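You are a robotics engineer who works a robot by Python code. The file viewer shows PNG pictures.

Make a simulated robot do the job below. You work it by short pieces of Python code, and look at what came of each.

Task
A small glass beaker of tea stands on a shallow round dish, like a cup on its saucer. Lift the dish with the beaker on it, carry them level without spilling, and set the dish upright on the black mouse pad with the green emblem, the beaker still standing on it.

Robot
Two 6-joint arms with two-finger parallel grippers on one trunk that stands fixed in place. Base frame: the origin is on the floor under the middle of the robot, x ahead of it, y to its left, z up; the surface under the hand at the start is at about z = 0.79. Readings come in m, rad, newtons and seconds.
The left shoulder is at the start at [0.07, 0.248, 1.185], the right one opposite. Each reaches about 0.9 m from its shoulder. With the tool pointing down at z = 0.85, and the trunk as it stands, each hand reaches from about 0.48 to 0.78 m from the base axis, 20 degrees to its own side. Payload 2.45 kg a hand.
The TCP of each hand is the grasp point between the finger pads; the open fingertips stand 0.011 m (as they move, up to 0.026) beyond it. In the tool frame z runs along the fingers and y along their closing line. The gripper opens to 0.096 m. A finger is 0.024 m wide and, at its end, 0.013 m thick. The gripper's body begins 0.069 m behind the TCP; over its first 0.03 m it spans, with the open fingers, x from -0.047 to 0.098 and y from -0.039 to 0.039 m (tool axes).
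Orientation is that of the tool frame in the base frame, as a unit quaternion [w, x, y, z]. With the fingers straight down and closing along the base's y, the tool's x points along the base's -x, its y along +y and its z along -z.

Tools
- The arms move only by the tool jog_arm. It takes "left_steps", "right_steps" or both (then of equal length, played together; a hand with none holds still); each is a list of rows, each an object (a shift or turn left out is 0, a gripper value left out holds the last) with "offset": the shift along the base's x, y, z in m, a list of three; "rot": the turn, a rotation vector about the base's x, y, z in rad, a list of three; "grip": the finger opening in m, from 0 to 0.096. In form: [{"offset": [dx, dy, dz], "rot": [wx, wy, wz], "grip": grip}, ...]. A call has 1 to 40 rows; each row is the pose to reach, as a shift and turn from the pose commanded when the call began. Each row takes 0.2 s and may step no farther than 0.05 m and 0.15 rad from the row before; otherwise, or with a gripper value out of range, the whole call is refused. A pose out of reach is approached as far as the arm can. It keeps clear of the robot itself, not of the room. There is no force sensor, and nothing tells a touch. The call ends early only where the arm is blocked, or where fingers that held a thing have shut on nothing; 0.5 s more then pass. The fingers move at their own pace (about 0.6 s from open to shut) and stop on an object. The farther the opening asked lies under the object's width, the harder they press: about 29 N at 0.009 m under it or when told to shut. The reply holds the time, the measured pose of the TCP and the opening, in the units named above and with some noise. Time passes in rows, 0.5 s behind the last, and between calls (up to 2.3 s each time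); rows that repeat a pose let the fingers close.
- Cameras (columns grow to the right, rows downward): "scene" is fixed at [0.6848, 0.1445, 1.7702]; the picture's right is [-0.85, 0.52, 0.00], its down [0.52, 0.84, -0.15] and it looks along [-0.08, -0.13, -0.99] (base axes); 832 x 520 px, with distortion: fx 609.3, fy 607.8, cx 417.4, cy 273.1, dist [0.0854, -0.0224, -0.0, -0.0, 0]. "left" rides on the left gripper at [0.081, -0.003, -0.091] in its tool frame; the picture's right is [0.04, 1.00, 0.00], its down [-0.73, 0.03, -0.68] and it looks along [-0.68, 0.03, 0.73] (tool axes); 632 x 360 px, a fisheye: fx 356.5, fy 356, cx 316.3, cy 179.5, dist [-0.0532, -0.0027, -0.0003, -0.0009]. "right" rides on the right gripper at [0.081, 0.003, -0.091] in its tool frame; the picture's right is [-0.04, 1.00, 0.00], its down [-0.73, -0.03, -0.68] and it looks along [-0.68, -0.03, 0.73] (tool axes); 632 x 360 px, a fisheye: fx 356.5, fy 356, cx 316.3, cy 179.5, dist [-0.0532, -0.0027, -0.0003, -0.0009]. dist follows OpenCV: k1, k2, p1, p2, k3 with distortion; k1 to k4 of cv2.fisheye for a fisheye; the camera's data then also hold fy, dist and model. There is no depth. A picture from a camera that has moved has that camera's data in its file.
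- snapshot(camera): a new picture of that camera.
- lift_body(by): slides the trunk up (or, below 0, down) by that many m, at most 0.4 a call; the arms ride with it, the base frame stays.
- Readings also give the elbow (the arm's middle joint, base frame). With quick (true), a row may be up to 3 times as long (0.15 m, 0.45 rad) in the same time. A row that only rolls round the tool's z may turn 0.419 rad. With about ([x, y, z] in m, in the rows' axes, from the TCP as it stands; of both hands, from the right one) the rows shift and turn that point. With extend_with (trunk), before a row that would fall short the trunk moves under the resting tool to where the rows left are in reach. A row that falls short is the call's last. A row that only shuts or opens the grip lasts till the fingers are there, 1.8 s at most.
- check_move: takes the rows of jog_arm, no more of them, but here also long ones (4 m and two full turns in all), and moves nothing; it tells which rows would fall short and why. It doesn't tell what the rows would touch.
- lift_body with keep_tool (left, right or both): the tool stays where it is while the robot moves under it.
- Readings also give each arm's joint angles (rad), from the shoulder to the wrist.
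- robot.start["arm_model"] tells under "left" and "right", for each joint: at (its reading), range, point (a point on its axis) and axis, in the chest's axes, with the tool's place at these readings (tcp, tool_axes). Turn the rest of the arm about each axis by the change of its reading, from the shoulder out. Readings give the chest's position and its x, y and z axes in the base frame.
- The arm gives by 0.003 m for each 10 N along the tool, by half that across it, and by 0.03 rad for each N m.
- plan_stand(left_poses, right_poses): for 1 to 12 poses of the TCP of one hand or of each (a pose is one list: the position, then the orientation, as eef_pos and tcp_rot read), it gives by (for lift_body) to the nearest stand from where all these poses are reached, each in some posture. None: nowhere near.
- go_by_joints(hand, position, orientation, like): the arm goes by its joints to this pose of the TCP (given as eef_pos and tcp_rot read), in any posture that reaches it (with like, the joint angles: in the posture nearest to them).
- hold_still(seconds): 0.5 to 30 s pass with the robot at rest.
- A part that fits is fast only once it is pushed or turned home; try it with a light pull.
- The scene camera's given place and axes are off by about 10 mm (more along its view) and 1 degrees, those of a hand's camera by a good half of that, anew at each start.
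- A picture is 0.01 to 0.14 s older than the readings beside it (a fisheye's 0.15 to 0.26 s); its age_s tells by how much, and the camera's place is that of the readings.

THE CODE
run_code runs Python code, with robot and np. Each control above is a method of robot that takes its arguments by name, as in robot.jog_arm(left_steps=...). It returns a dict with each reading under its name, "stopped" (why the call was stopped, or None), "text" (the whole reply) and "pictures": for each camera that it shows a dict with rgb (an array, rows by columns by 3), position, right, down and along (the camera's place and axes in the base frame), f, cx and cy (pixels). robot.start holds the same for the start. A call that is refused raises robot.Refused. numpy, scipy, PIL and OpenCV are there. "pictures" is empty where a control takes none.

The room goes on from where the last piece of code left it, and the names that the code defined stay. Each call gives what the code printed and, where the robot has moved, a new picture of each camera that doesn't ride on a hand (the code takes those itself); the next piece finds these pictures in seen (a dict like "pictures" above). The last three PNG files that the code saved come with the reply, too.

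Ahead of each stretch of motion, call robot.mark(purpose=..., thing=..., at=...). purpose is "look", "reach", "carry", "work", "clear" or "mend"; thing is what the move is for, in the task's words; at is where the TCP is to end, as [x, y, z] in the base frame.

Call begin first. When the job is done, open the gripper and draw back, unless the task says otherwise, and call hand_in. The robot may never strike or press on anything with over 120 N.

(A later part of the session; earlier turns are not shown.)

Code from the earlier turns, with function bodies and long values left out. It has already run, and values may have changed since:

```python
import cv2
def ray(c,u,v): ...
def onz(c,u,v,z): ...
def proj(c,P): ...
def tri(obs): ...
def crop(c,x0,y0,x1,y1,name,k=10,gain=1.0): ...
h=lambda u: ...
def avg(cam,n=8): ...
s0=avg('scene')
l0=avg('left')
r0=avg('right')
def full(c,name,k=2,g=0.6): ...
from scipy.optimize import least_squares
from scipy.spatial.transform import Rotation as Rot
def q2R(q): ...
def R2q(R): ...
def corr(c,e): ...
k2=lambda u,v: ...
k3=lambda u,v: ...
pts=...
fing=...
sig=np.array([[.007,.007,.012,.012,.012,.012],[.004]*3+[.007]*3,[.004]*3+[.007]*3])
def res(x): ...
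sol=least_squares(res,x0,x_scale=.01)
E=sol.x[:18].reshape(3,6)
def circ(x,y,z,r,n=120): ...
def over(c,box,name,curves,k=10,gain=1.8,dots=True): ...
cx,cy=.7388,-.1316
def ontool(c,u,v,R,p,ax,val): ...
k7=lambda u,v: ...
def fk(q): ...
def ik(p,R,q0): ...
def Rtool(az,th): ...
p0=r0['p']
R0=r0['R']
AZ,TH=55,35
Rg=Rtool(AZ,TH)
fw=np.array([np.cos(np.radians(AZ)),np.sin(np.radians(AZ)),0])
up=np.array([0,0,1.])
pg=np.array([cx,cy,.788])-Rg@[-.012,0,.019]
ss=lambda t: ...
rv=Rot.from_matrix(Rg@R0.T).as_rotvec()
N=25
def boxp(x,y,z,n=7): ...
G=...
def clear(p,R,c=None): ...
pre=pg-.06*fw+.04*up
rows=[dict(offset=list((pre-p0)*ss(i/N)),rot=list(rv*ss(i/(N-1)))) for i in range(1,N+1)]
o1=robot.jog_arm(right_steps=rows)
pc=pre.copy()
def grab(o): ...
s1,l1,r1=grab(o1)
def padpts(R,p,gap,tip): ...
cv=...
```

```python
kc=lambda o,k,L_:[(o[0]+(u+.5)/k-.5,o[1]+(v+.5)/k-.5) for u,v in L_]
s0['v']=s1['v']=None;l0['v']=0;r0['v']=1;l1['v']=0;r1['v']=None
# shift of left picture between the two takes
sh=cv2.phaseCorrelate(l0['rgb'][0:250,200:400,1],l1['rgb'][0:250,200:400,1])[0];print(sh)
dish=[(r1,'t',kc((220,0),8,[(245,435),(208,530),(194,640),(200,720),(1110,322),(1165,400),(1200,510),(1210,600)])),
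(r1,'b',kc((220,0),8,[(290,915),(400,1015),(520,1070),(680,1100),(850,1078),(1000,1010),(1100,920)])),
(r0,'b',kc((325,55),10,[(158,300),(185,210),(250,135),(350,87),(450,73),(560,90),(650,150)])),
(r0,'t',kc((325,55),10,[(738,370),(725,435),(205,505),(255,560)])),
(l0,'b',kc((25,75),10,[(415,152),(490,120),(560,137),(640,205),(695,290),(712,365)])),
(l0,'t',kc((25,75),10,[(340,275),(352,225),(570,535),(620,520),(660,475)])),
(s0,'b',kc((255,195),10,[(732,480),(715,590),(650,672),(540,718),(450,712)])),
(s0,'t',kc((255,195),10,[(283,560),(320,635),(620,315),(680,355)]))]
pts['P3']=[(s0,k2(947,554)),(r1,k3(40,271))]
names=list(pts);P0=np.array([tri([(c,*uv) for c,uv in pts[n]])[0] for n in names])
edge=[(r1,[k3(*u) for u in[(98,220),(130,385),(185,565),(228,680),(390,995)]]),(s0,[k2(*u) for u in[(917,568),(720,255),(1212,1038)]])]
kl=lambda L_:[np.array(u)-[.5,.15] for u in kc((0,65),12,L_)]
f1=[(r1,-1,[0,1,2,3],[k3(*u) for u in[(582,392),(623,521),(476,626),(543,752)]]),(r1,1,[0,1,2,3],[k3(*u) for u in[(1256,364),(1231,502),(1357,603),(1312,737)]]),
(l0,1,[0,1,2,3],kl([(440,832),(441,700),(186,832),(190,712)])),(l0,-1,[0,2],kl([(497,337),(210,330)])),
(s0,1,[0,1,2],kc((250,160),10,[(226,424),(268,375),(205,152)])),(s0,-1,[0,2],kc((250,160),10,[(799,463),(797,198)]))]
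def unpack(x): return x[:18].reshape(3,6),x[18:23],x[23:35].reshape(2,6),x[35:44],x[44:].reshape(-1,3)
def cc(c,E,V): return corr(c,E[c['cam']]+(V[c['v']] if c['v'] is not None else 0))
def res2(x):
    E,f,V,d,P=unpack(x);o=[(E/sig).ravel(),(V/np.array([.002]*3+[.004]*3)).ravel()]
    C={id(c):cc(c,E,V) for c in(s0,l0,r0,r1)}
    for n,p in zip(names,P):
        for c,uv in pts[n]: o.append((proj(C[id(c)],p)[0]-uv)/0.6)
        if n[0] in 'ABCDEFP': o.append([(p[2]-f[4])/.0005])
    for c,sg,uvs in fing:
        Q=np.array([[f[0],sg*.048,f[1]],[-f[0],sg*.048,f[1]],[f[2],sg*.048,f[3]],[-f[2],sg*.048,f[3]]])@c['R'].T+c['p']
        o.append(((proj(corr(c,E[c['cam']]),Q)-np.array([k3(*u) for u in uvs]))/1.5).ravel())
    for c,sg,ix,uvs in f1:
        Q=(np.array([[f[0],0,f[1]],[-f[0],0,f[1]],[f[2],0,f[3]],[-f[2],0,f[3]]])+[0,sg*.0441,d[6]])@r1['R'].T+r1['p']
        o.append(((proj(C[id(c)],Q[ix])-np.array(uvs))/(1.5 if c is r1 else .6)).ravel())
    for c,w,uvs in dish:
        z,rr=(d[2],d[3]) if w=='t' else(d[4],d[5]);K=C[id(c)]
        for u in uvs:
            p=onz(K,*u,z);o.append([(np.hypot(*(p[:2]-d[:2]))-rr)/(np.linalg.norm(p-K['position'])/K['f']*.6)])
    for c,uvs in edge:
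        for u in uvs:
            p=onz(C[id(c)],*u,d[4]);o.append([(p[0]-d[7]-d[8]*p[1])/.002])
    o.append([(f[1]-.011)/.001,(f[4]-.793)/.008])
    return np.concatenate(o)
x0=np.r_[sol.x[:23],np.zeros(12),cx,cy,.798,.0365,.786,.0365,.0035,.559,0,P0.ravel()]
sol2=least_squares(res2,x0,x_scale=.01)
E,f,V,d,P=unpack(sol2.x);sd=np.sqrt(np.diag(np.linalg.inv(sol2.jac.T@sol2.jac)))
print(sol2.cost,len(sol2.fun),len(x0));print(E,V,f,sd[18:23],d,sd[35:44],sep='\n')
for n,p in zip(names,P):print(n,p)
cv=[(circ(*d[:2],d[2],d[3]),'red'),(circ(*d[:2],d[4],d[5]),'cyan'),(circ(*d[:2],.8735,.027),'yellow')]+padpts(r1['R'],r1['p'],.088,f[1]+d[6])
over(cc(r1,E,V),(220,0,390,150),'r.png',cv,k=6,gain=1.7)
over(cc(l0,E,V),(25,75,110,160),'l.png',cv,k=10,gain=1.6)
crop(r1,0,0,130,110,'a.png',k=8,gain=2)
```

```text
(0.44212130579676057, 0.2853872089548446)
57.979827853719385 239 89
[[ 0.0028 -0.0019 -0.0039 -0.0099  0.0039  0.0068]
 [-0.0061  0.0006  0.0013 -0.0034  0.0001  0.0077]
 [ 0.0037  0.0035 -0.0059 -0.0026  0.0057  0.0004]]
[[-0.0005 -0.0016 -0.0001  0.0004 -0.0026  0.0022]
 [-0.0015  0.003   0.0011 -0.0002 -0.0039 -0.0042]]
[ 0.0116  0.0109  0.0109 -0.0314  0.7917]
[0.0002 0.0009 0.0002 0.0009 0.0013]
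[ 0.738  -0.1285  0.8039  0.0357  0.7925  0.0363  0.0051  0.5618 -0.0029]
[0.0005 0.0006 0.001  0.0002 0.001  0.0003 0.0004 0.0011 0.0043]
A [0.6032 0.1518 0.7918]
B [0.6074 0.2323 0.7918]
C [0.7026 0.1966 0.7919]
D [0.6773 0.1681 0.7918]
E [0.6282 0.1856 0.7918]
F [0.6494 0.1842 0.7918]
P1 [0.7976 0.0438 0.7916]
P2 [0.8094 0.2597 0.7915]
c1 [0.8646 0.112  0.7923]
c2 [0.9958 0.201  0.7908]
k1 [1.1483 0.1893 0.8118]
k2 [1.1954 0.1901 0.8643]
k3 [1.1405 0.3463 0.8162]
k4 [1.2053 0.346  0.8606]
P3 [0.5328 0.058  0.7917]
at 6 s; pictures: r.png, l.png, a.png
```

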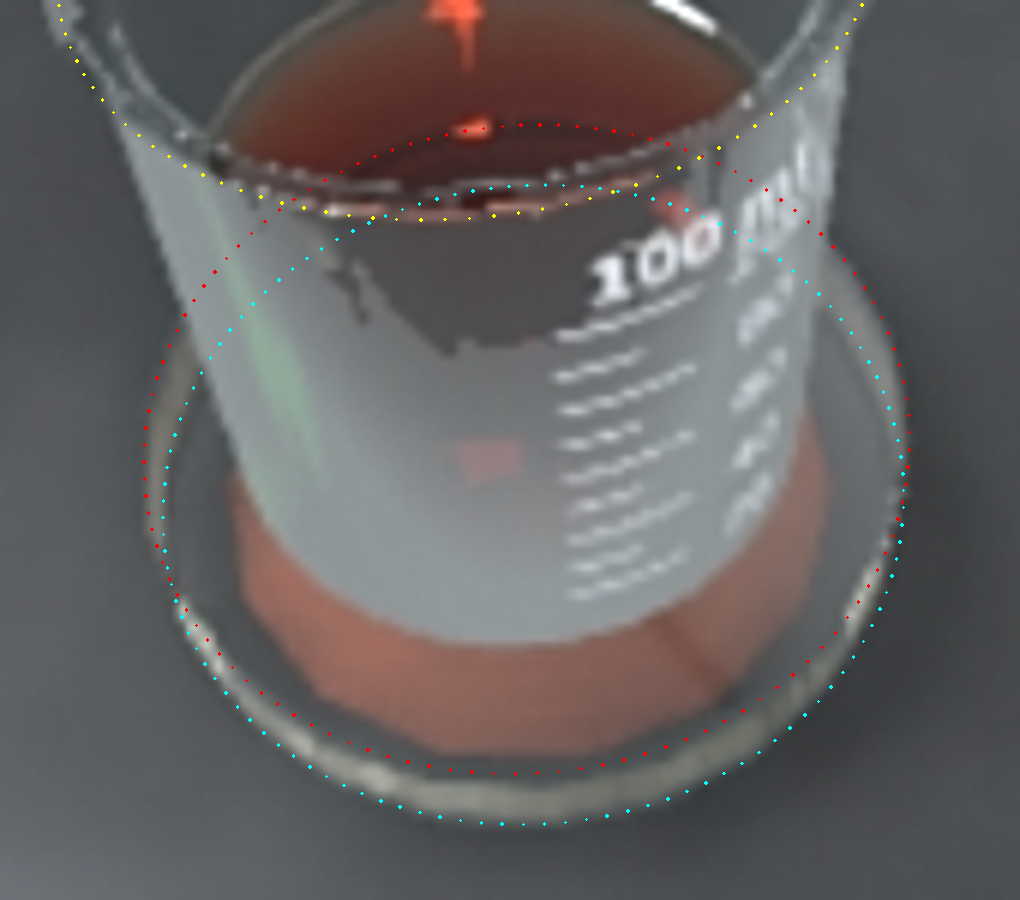

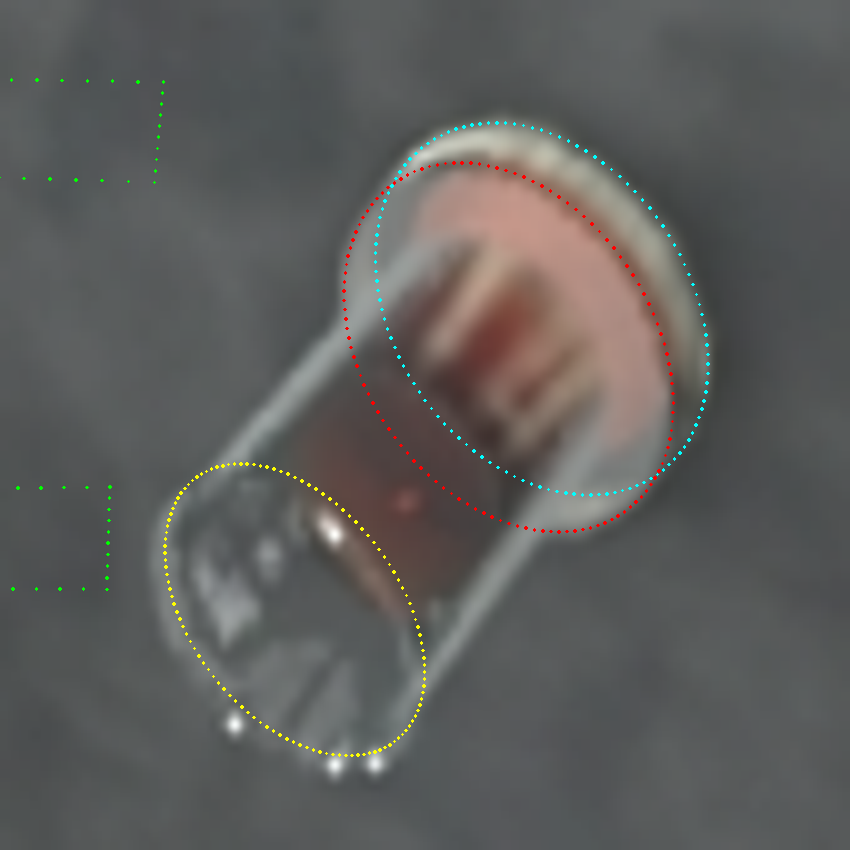

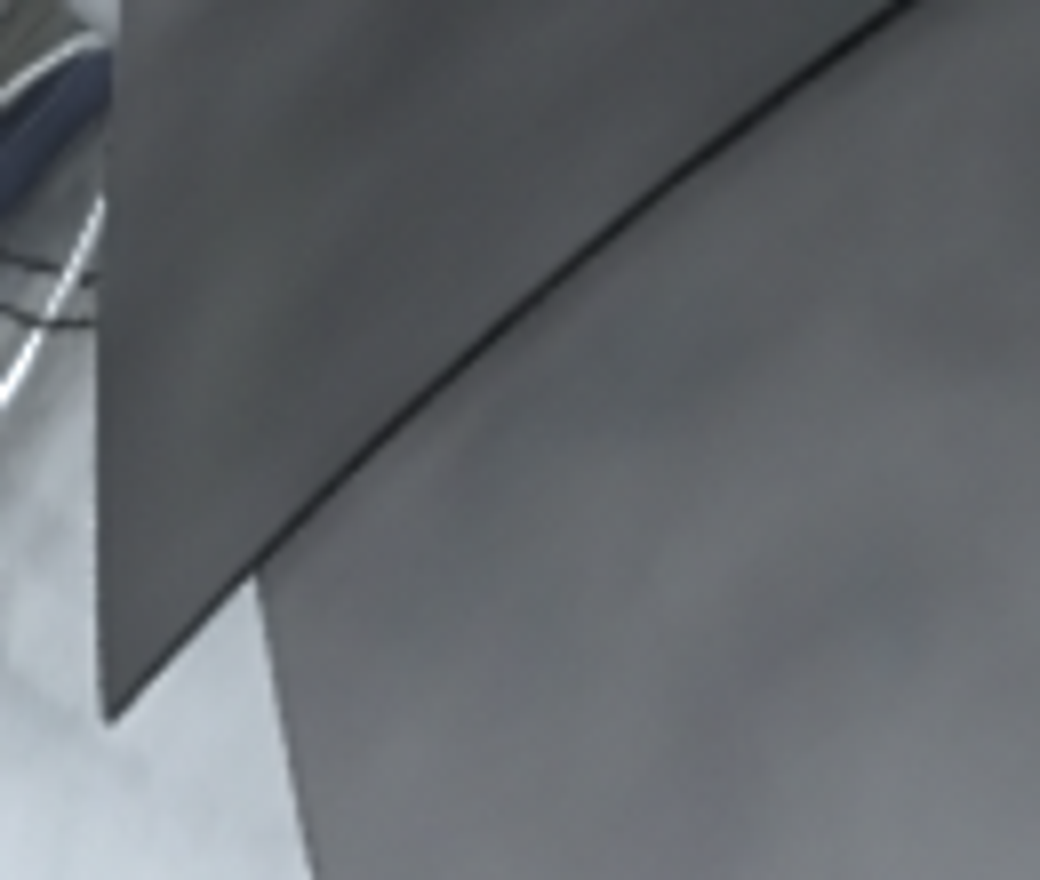

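```python
for c,uvs in[(r0,[(335,675),(1513,640)]),(r1,[(378,643),(1470,610)])]:
    print([ontool(corr(c,E[2]),*k3(*u),c['R'],c['p'],0,.0155) for u in uvs])
for c,uvs in[(r0,[(592,540),(1263,520)]),(r1,[(623,521),(1231,502)])]:
    print([ontool(corr(c,E[2]),*k3(*u),c['R'],c['p'],0,-.0116) for u in uvs])
for c,uvs in[(r0,[(548,408),(1290,381)]),(r1,[(582,392),(1256,364)])]:
    print([ontool(corr(c,E[2]),*k3(*u),c['R'],c['p'],0,.0116) for u in uvs])
print([ontool(corr(r1,E[2]),*k3(*u),r1['R'],r1['p'],0,.012) for u in[(580,1003),(1222,1003)]])
print(r1['R'].T@(r1['position']-r1['p']),r0['R'].T@(r0['position']-r0['p']))
```

```text
[array([ 0.0155, -0.0561, -0.0387]), array([ 0.0155,  0.0583, -0.038 ])]
[array([ 0.0155, -0.053 , -0.0328]), array([ 0.0155,  0.0533, -0.0323])]
[array([-0.0116, -0.0469,  0.0105]), array([-0.0116,  0.0477,  0.0102])]
[array([-0.0116, -0.0439,  0.0157]), array([-0.0116,  0.0423,  0.0156])]
[array([ 0.0116, -0.0471,  0.0106]), array([0.0116, 0.0479, 0.0103])]
[array([ 0.0116, -0.0439,  0.0149]), array([0.0116, 0.0427, 0.0154])]
[array([ 0.012 , -0.0239, -0.0668]), array([ 0.012 ,  0.0235, -0.0668])]
[ 0.0803  0.0033 -0.0894] [ 0.0811  0.0044 -0.0914]
at 6 s; pictures: none, as the robot has not moved
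```

```python
ps=[robot.snapshot(camera='right')['pictures']['right'] for _ in range(12)]
print(np.array([p['position'] for p in ps]).std(0),np.array([p['position'] for p in ps]).mean(0),r1['position'],np.array([p['along'] for p in ps]).std(0))
for c in(r0,r1,l0,l1):print(c['R'].T@np.c_[c['right'],c['down'],c['along'],c['position']-c['p']])
print(l0['position'],l1['position'])
```

```text
[0. 0. 0.] [ 0.6853 -0.212   0.969 ] [ 0.6853 -0.212   0.969 ] [0. 0. 0.]
[[-0.0404 -0.7338 -0.6781  0.0811]
 [ 0.9992 -0.0295 -0.0275  0.0044]
 [ 0.0002 -0.6787  0.7344 -0.0914]]
[[-0.0404 -0.7347 -0.6772  0.0803]
 [ 0.9992 -0.0289 -0.0283  0.0033]
 [ 0.0011 -0.6778  0.7353 -0.0894]]
[[ 0.0399 -0.7341 -0.6777  0.0833]
 [ 0.9992  0.0295  0.0269 -0.0026]
 [ 0.0002 -0.6783  0.7347 -0.0896]]
[[ 0.0406 -0.7328 -0.6793  0.0822]
 [ 0.9992  0.0302  0.0271 -0.0023]
 [ 0.0007 -0.6798  0.7335 -0.0892]]
[0.4943 0.2496 1.213 ] [0.4948 0.2489 1.2132]
at 6 s; pictures: none, as the robot has not moved
```

```python
def axn(sg):
    A=np.array([[-.0404*sg,-.734,-.678],[.9992,-.0295*sg,-.0275*sg],[0,-.6785,.7346]]);U,_,Vt=np.linalg.svd(A);return U@Vt
def tie(c):
    sg=1 if c['cam']==2 else -1
    U,_,Vt=np.linalg.svd(np.c_[c['right'],c['down'],c['along']]@axn(sg).T);c['R']=U@Vt
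    c['p']=c['position']-c['R']@[.081,.003*sg,-.091]
for c in(r0,r1,l0,l1):tie(c)
sol2=least_squares(res2,sol2.x,x_scale=.01)
E,f,V,d,P=unpack(sol2.x);sd=np.sqrt(np.diag(np.linalg.inv(sol2.jac.T@sol2.jac)))
print(sol2.cost);print(E,V,f,sd[18:23],d,sd[35:44],sep='\n');print(r1['p'],Rot.from_matrix(r1['R']@Rg.T).as_rotvec())
PP=dict(zip(names,P));print(PP['P1'],PP['P2'],PP['P3'],(PP['P2']+PP['P3'])/2)
low=r1['p']+r1['R']@[-.012,0,f[1]+d[6]];print('lowest corner now',low)
tip=f[1]+.0105
goal=np.array([d[0],d[1],f[4]-.002+.002])+.002*fw-Rg@[-.012,0,tip]
print(goal,goal-r1['p'],clear(goal,Rg,d[:2]))
```

```text
46.75132032256575
[[ 0.0015 -0.002  -0.0037 -0.0099  0.0026  0.0074]
 [-0.0037  0.0009  0.0029 -0.0032 -0.0011  0.0074]
 [ 0.0035  0.0043 -0.0059 -0.0016  0.0041 -0.0002]]
[[-0.0017 -0.0018 -0.0005  0.0009 -0.0039  0.0018]
 [-0.0008  0.0021  0.001   0.0003 -0.0036 -0.004 ]]
[ 0.0116  0.0109  0.011  -0.0313  0.791 ]
[0.0002 0.0009 0.0002 0.0009 0.0013]
[ 0.7384 -0.1289  0.8032  0.0358  0.7917  0.0364  0.0036  0.5617 -0.0034]
[0.0005 0.0007 0.001  0.0002 0.001  0.0003 0.0004 0.0011 0.0043]
[ 0.6989 -0.1871  0.8505] [ 0.002   0.0008 -0.003 ]
[0.7978 0.0437 0.7908] [0.8095 0.2597 0.7908] [0.5326 0.0577 0.7909] [0.671  0.1587 0.7909]
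lowest corner now [ 0.7018 -0.183   0.8324]
[ 0.7335 -0.136   0.8131] [ 0.0345  0.0511 -0.0374] (np.float64(0.016011142724231504), np.float64(0.006990325196573055))
at 6 s; pictures: none, as the robot has not moved
```

```python
D=np.array([.0347,.0513,-.0375]);N=9
rows=[dict(offset=list(D*ss(i/N))) for i in range(1,N+1)]
robot.mark(purpose='reach',thing='shallow round dish',at=list(r1['p']+D))
o2=robot.jog_arm(right_steps=rows);pc=pc+D
print(o2['stopped'],o2['right_eef_pos'],o2['right_finger_gap'],pc)
s2,l2,r2=grab(o2);tie(r2);tie(l2);print(r2['p'],Rot.from_matrix(r2['R']@Rg.T).as_rotvec())
cv=[(circ(*d[:2],d[2],d[3]),'red'),(circ(*d[:2],d[4],d[5]),'cyan')]+padpts(r2['R'],r2['p'],.088,f[1]+d[6])
over(corr(r2,E[2]),(140,40,480,280),'r.png',cv,k=4,gain=1.7)
lfix=cc(l0,E,V)
over(dict(lfix,rgb=l2['rgb']),(0,55,120,160),'l.png',cv,k=10,gain=1.4)
```

```text
None [0.7337, -0.1346, 0.8137] 0.0882 [ 0.7341 -0.1366  0.8112]
right 3.4422686783892633
left 2.029156786745245
scene 0.40558624568540436
[ 0.7328 -0.1356  0.8127] [ 0.0004  0.0027 -0.0022]
at 8 s; pictures: scene, r.png, l.png
```

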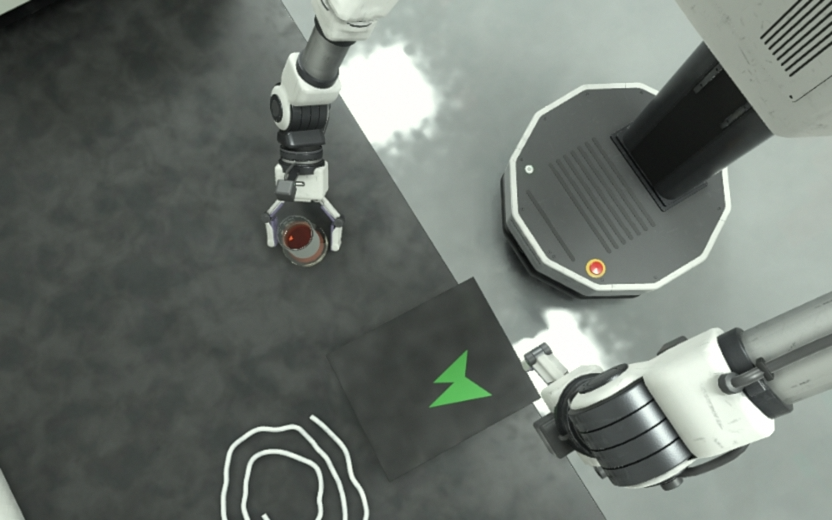

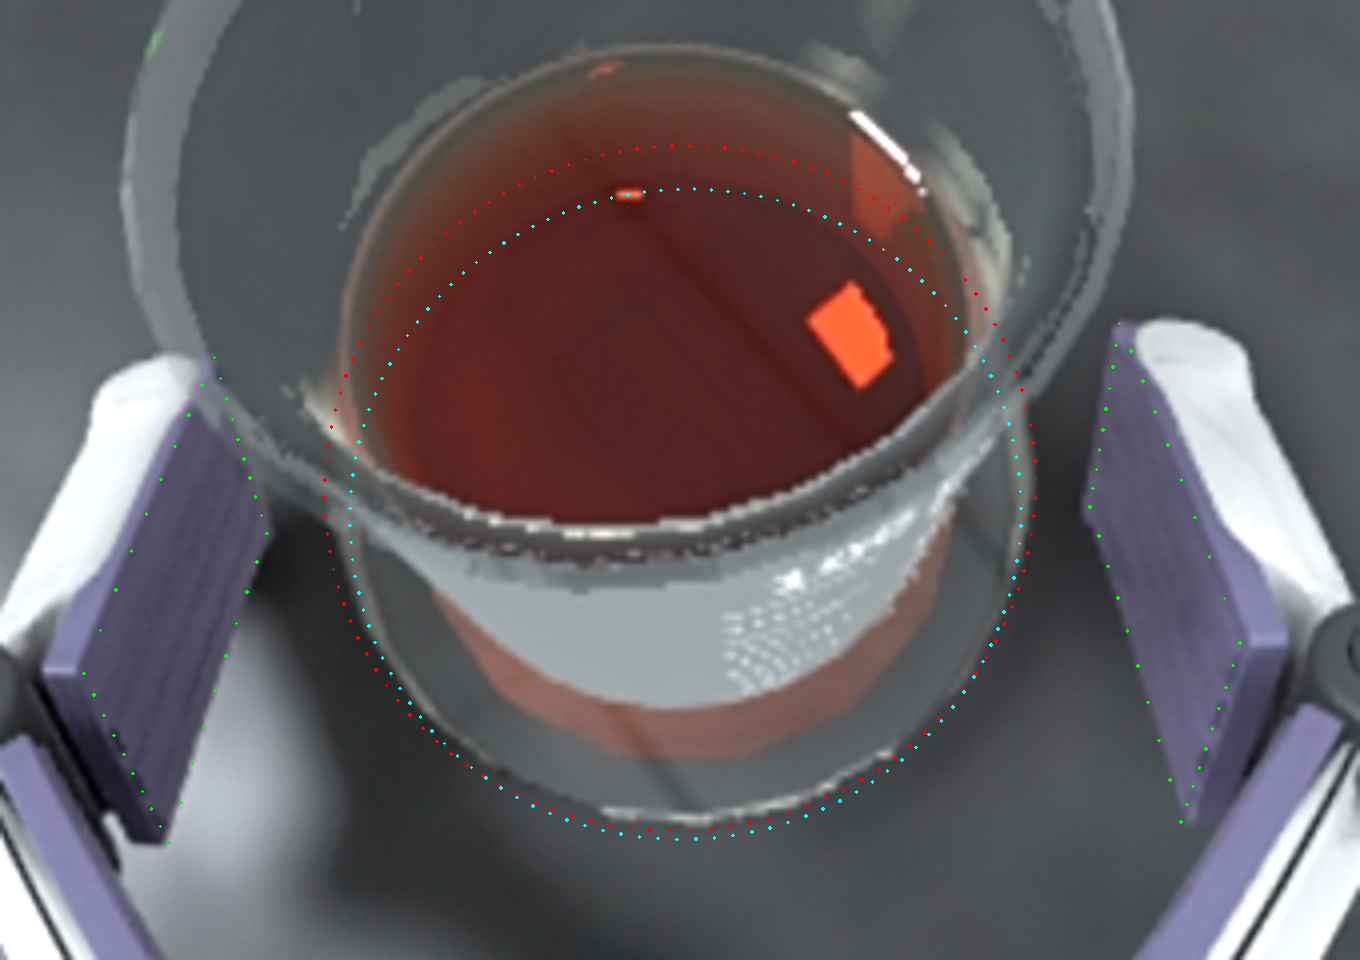

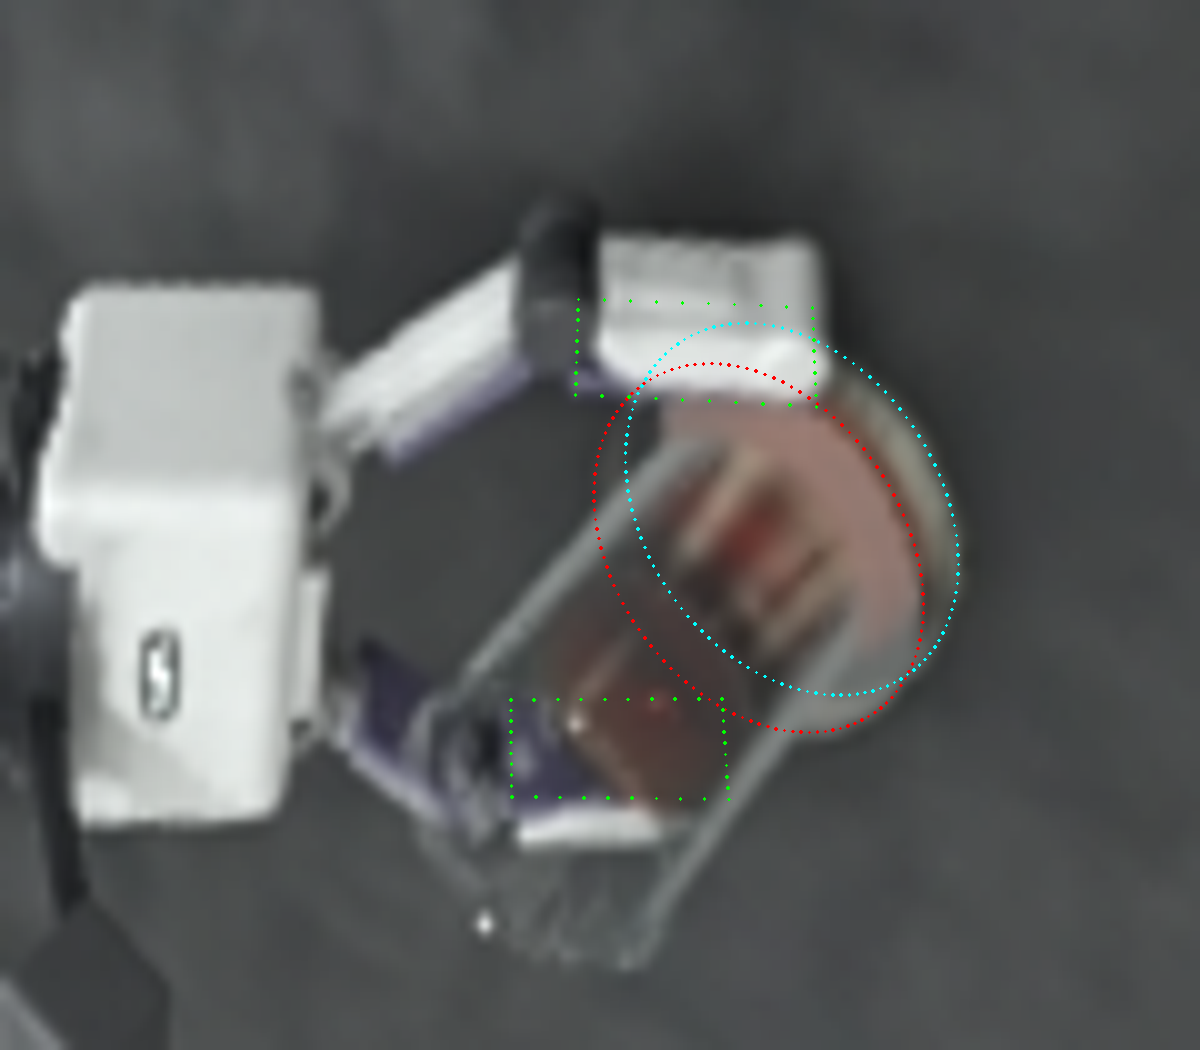

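```python
d2=[('t',kc((140,40),4,[(340,545),(365,625),(410,705),(480,772),(1025,410),(1033,480),(1025,570)])),('b',kc((140,40),4,[(600,818),(700,828),(800,806)]))]
def res3(x):
    E,f,V,d,P=unpack(x[:-6]);K=corr(r2,E[2]+x[-6:]);o=[res2(x[:-6]),x[-6:]/np.array([.0008]*3+[.002]*3)]
    for w,uvs in d2:
        z,rr=(d[2],d[3]) if w=='t' else(d[4],d[5])
        for u in uvs:
            p=onz(K,*u,z);o.append([(np.hypot(*(p[:2]-d[:2]))-rr)/(np.linalg.norm(p-K['position'])/K['f']*.8)])
    return np.concatenate(o)
sol3=least_squares(res3,np.r_[sol2.x,np.zeros(6)],x_scale=.01)
E3,f3,V3,d3,P3=unpack(sol3.x[:-6]);print(sol3.cost,f3,d3,sol3.x[-6:])
low=r2['p']+r2['R']@(np.array([-.012,0,.0207])+sol3.x[-6:-3]);print(low,(low[:2]-d3[:2])@fw[:2],(low[:2]-d3[:2])@Rg[:2,1])
crop(r2,190,110,440,270,'r.png',k=6,gain=2.2)
```

```text
54.238511905841 [ 0.0116  0.0108  0.011  -0.0314  0.7905] [ 0.7385 -0.129   0.8025  0.0359  0.7907  0.0361  0.0036  0.5612 -0.0029] [ 0.0006 -0.0002 -0.0012  0.0002 -0.0005  0.0002]
[ 0.738  -0.1278  0.7922] 0.0007334896569996856 -0.0010745290613492857
at 8 s; pictures: r.png
```

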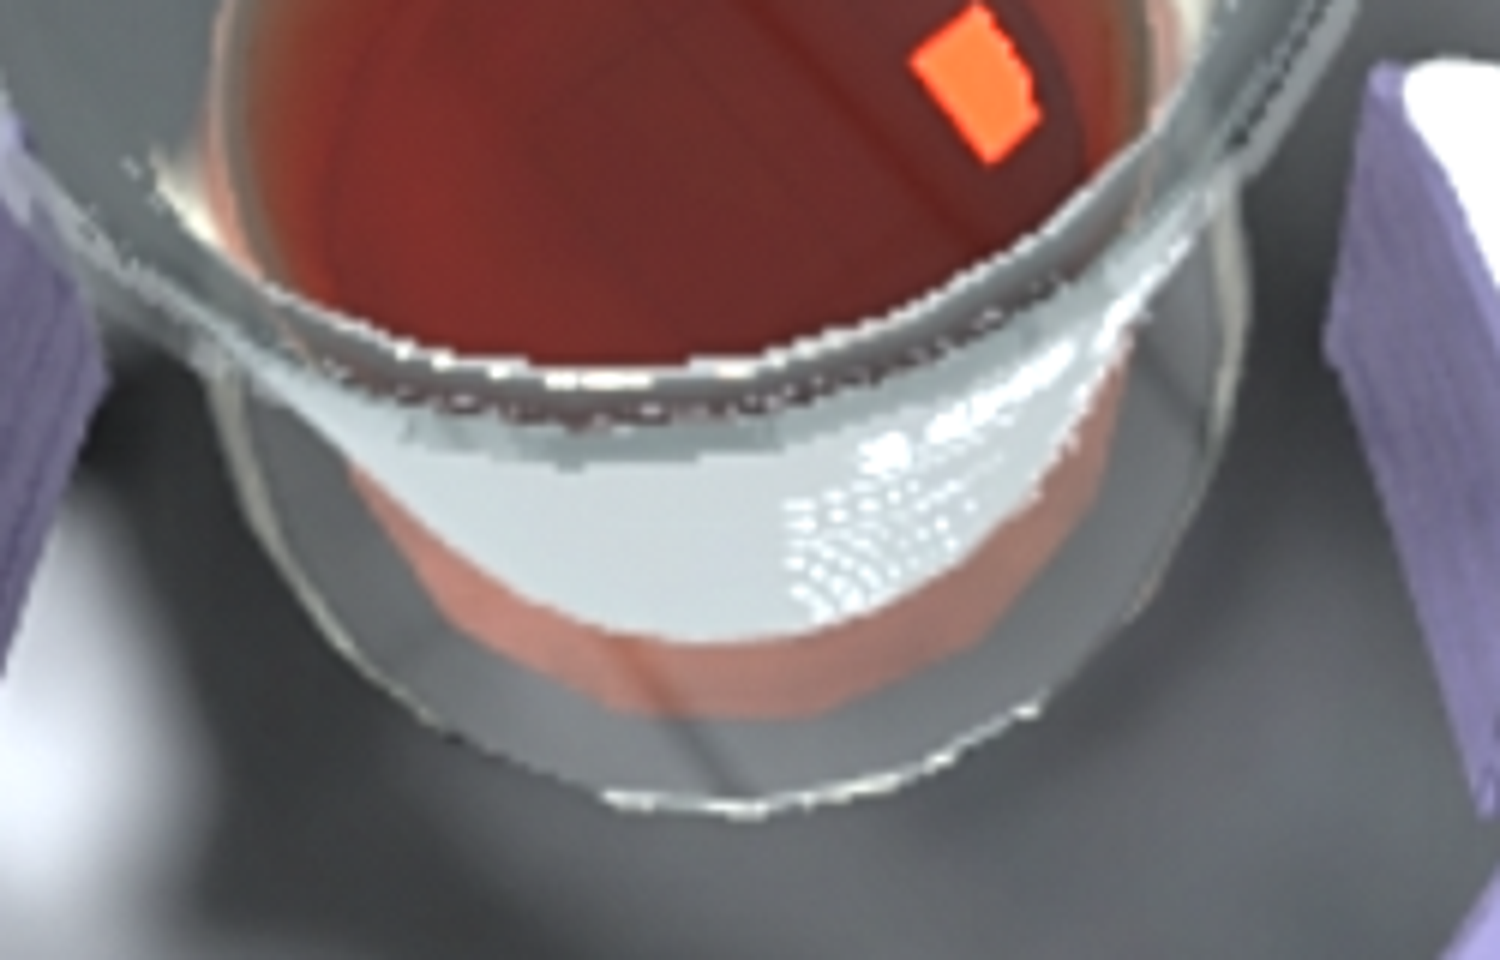

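```python
D=.002*fw-.0008*up+.0005*Rg[:,1]
rows=[dict(offset=list(D*a),grip=g) for a,g in[(.7,.081),(1,.075),(1,.071),(1,.0675),(1,.064)]]
robot.mark(purpose='reach',thing='shallow round dish',at=list(r2['p']+D))
o3=robot.jog_arm(right_steps=rows);pc=pc+D
print(o3['stopped'],o3['right_eef_pos'],o3['right_finger_gap'],pc)
s3,l3,r3=grab(o3);tie(r3);tie(l3);print(r3['p'],Rot.from_matrix(r3['R']@Rg.T).as_rotvec())
cv=[(circ(*d3[:2],d3[2],d3[3]),'red'),(circ(*d3[:2],d3[4],d3[5]),'cyan')]+padpts(r3['R'],r3['p'],o3['right_finger_gap'],.0207)
over(corr(r3,E[2]),(140,0,480,280),'r.png',cv,k=4,gain=1.7)
over(dict(lfix,rgb=l3['rgb']),(0,55,120,160),'l.png',cv,k=10,gain=1.4)
```

```text
None [0.7361, -0.1339, 0.8121] 0.0714 [ 0.7357 -0.1352  0.8104]
right 4.005787173453167
left 2.6959668990071073
scene 0.40520525147928993
[ 0.7355 -0.1352  0.8122] [ 0.0021  0.0044 -0.002 ]
at 10 s; pictures: scene, r.png, l.png
```

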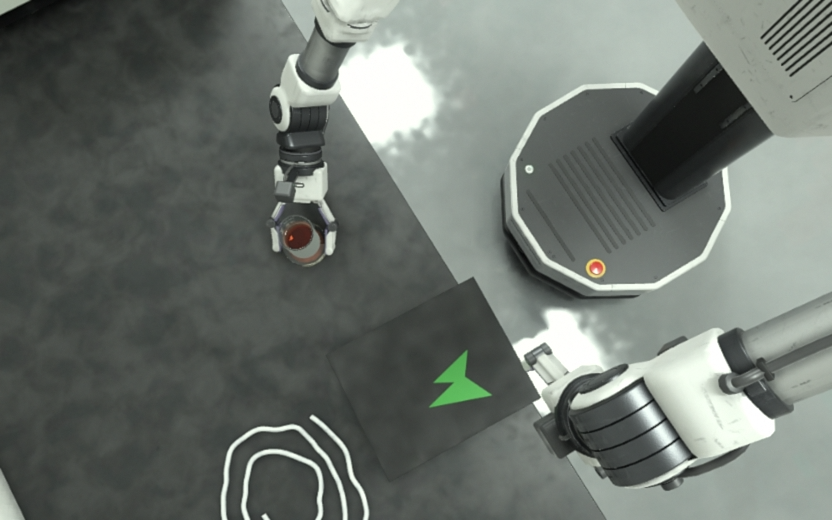

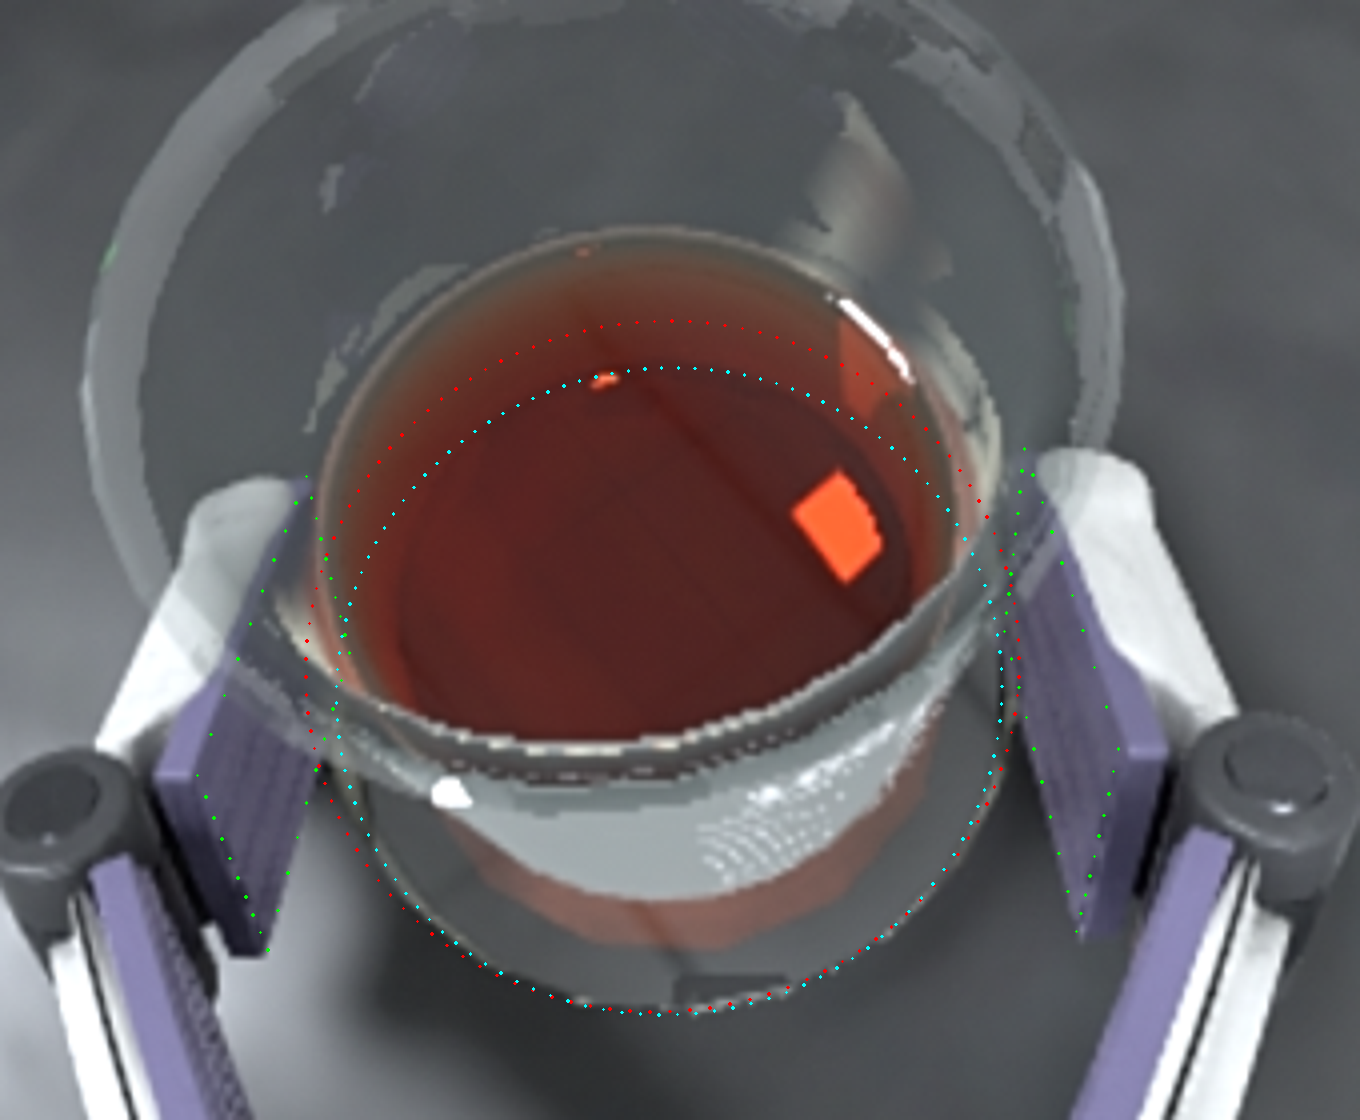

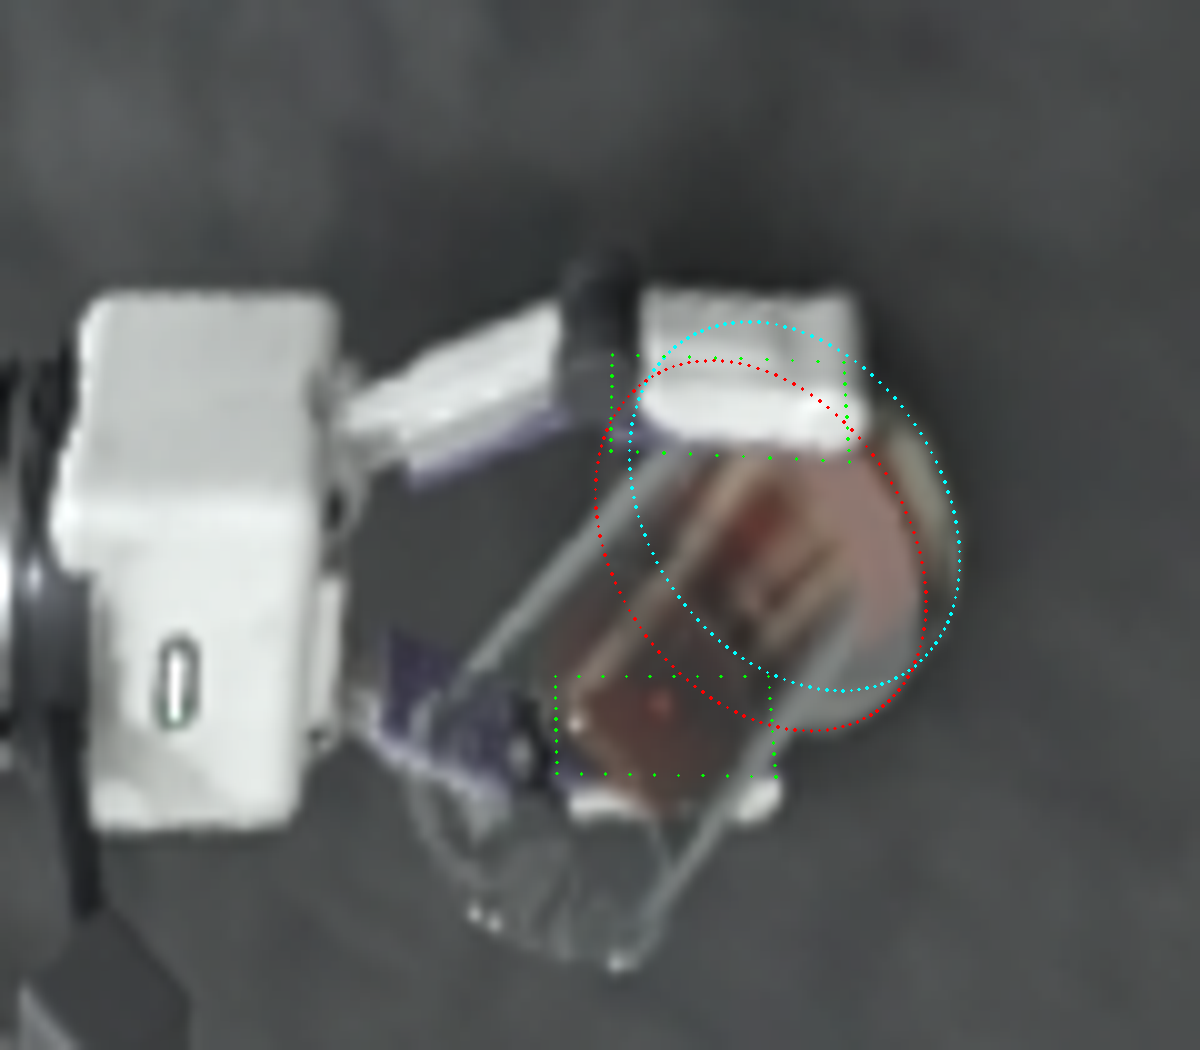

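```python
mj=lambda t:(lambda t:t**3*(10-15*t+6*t*t))(np.clip(t,0,1))
tgt=np.array([.676,.158]);shift=np.r_[tgt-d3[:2],0]
robot.mark(purpose='carry',thing='dish with the beaker of tea',at=list(r3['p']+shift+[0,0,.002]))
pc_g=pc.copy();D=.035*up;N=8
o4=robot.jog_arm(right_steps=[dict(offset=list(D*mj(i/N))) for i in range(1,N+1)]);pc=pc+D
print(o4['stopped'],o4['right_eef_pos'],o4['right_finger_gap'],pc)
s4,l4,r4=grab(o4);tie(r4);tie(l4);print(r4['p'],Rot.from_matrix(r4['R']@Rg.T).as_rotvec())
over(dict(corr(r3,E[2]),rgb=r4['rgb']),(140,0,480,280),'r.png',cv,k=4,gain=1.7)
crop(l4,0,55,120,175,'l.png',k=8,gain=1.4)
```

```text
None [0.7363, -0.1342, 0.8475] 0.0714 [ 0.7357 -0.1352  0.8454]
right 3.4856691297868028
left 3.0173880297356086
scene 0.40527536365877714
[ 0.7352 -0.1352  0.848 ] [ 0.0012  0.0049 -0.0012]
at 12 s; pictures: scene, r.png, l.png
```

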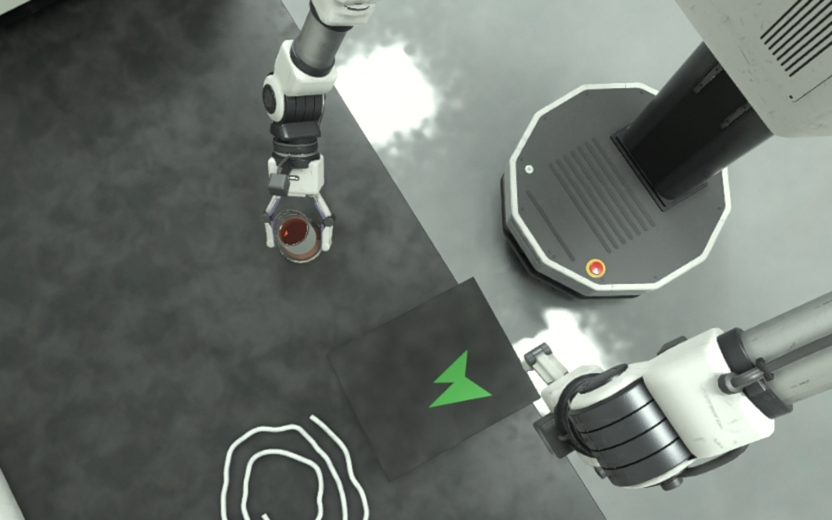

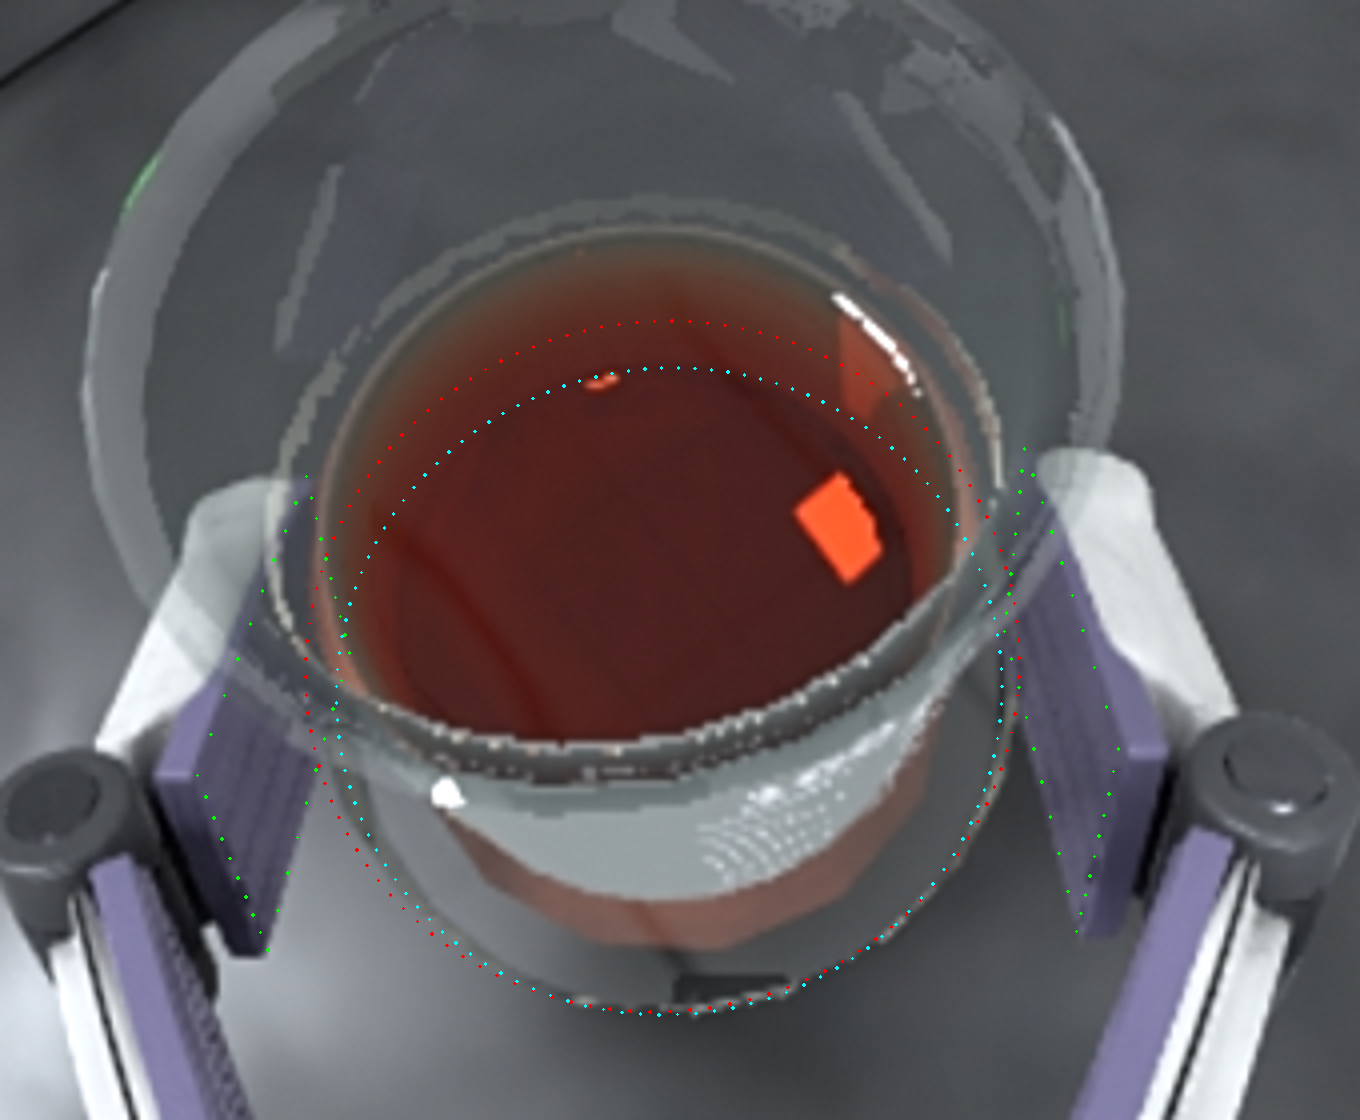

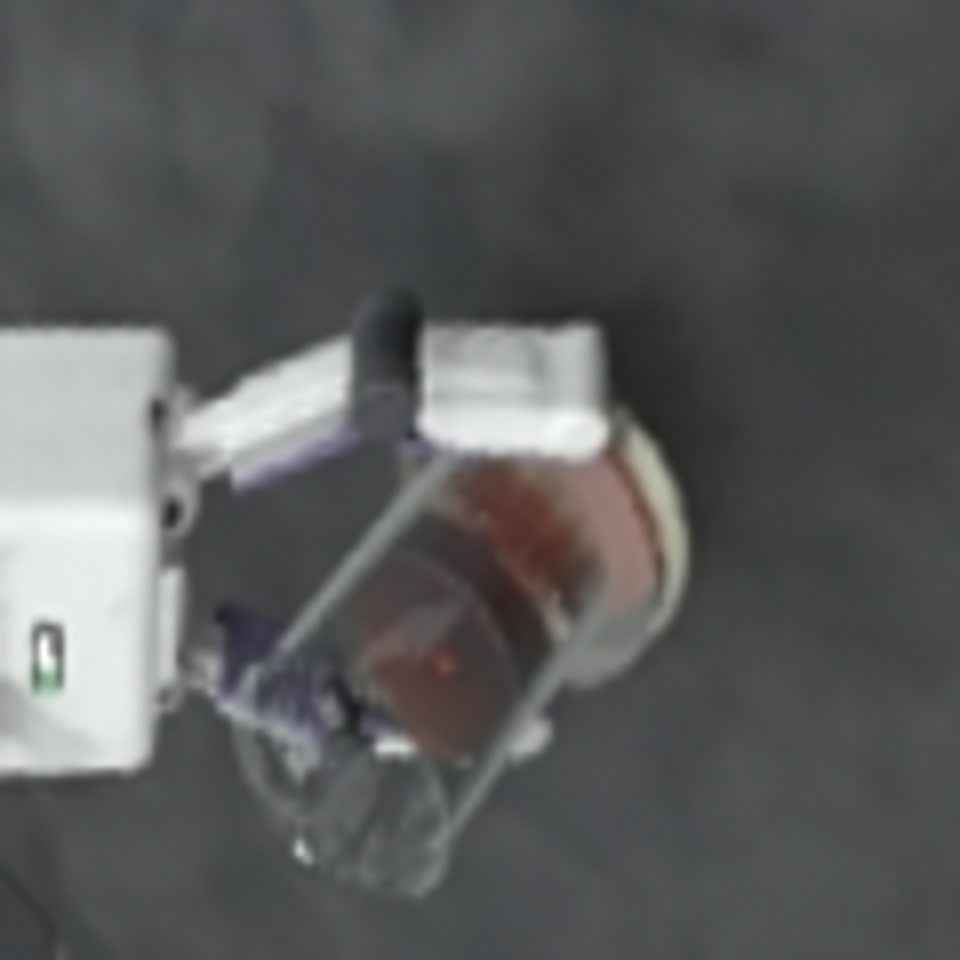

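```python
K=corr(r1,E[2]);e=onz(K,80,26,.7905);a,b=proj(K,[e,e-[0,0,.002]]);print('2 mm of pad edge in px',(b-a)@np.array([.62,.78]))
N=32
rows=[dict(offset=list(shift*mj(i/25)+(-.035+.0018)*up*mj((i-17)/15))) for i in range(1,N+1)]
ck=robot.check_move(right_steps=rows)['text'];print(ck)
if 'every row is in reach' in ck:
    robot.mark(purpose='carry',thing='dish with the beaker of tea',at=list(r3['p']+shift+[0,0,.002]))
    o5=robot.jog_arm(right_steps=rows);pc=pc+rows[-1]['offset']
    print(o5['text'],pc)
    s5,l5,r5=grab(o5);tie(r5);tie(l5);print(r5['p'],Rot.from_matrix(r5['R']@Rg.T).as_rotvec())
    over(dict(corr(r3,E[2]),rgb=r5['rgb']),(60,0,580,320),'r.png',cv,k=3,gain=1.7)
    crop(l5,100,0,400,170,'l.png',k=5,gain=1.5)
```

```text
2 mm of pad edge in px 1.5759354667844478
right hand would fall short: row 17, 18, 19, 20, 21, 22, 23, 24, 25, 26, 27, 28, 29, 30, 31, 32 (row 17: joint 2 at its end (1 is at the shoulder); short by 0.005 m and 0.0 rad; no clear posture reaches the last pose from here; it does with the tool turned by [0.209, -0.017, 0.157] rad about the base axes; with extend_with the robot looks for a place from which the rows are in reach)
at 12 s; pictures: scene
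```

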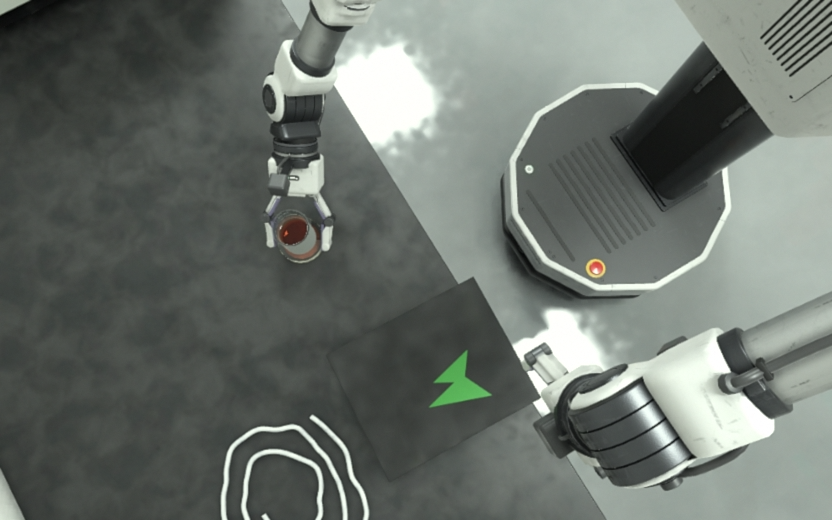

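```python
tgt=np.array([.676,.153]);shift=np.r_[tgt-d3[:2],0];yaw=np.radians(25)
arm=np.r_[r3['p'][:2]-d3[:2],0]
rows=[]
for i in range(1,N+1):
    a=mj(i/25);w=np.array([0,0,yaw*a])
    rows.append(dict(offset=list(shift*a+Rot.from_rotvec(w).apply(arm)-arm+(-.035+.002)*up*mj((i-17)/15)),rot=list(w)))
q=np.array(o4['right_joint angles']);Q=[]
for r_ in rows:
    q,e=ik(fk(o4['right_joint angles'])[0]+r_['offset'],Rot.from_rotvec(r_['rot']).as_matrix()@Rg,q);Q.append(q)
print(np.min(Q,0),np.max(Q,0))
ck=robot.check_move(right_steps=rows)['text'];print(ck)
if 'every row is in reach' in ck and np.min(Q,0)[1]>-.385:
    robot.mark(purpose='carry',thing='dish with the beaker of tea',at=list(r4['p']+rows[-1]['offset']))
    o5=robot.jog_arm(right_steps=rows);pc=pc+rows[-1]['offset'];Rp=Rtool(80,35)
    print(o5['text'],pc)
    s5,l5,r5=grab(o5);tie(r5);tie(l5);print(r5['p'],Rot.from_matrix(r5['R']@Rp.T).as_rotvec())
    over(dict(corr(r3,E[2]),rgb=r5['rgb']),(60,0,580,320),'r.png',cv,k=3,gain=1.7)
    crop(l5,100,0,400,170,'l.png',k=5,gain=1.5)
```

```text
[ 1.5108 -0.3803 -0.      0.7213  1.3959 -0.7853  0.6898] [ 1.7426  0.0467  0.      1.1907  1.6789 -0.7627  1.0382]
every row is in reach
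t: 18.4
left_eef_pos: [0.5763, 0.2527, 1.1235]
left_tcp_rot: [-0.001, 0.0, 1.0, -0.001]
left_finger_gap: 0.096
left_joint angles: [2.573, 0.009, 0.0, 1.611, -0.009, -0.96, 0.0]
left_elbow: [0.2989, 0.249, 1.4853]
right_eef_pos: [0.6766, 0.1476, 0.8155]
right_tcp_rot: [-0.298, 0.68, 0.57, 0.352]
right_finger_gap: 0.0714
right_joint angles: [1.504, -0.37, 0.0, 0.707, 1.382, -0.777, 1.051]
right_elbow: [0.4189, -0.1088, 1.1313]
right joints allow a turn about the tool's z of: [1.92, -4.014]
trunk travel left (down, up): [-0.669, 0.171]
chest position: [0.0057, 0.0001, 1.1842]
chest axes: [[1.0, 0.0, -0.0043], [0.0, 1.0, -0.0009], [0.0043, 0.0009, 1.0]] [0.6761 0.1461 0.8124]
right 2.6637373033578835
left 3.3243502006166987
scene 0.4043465698964497
[0.6775 0.1489 0.815 ] [-0.0016  0.0036  0.0023]
at 18 s; pictures: scene, r.png, l.png
```

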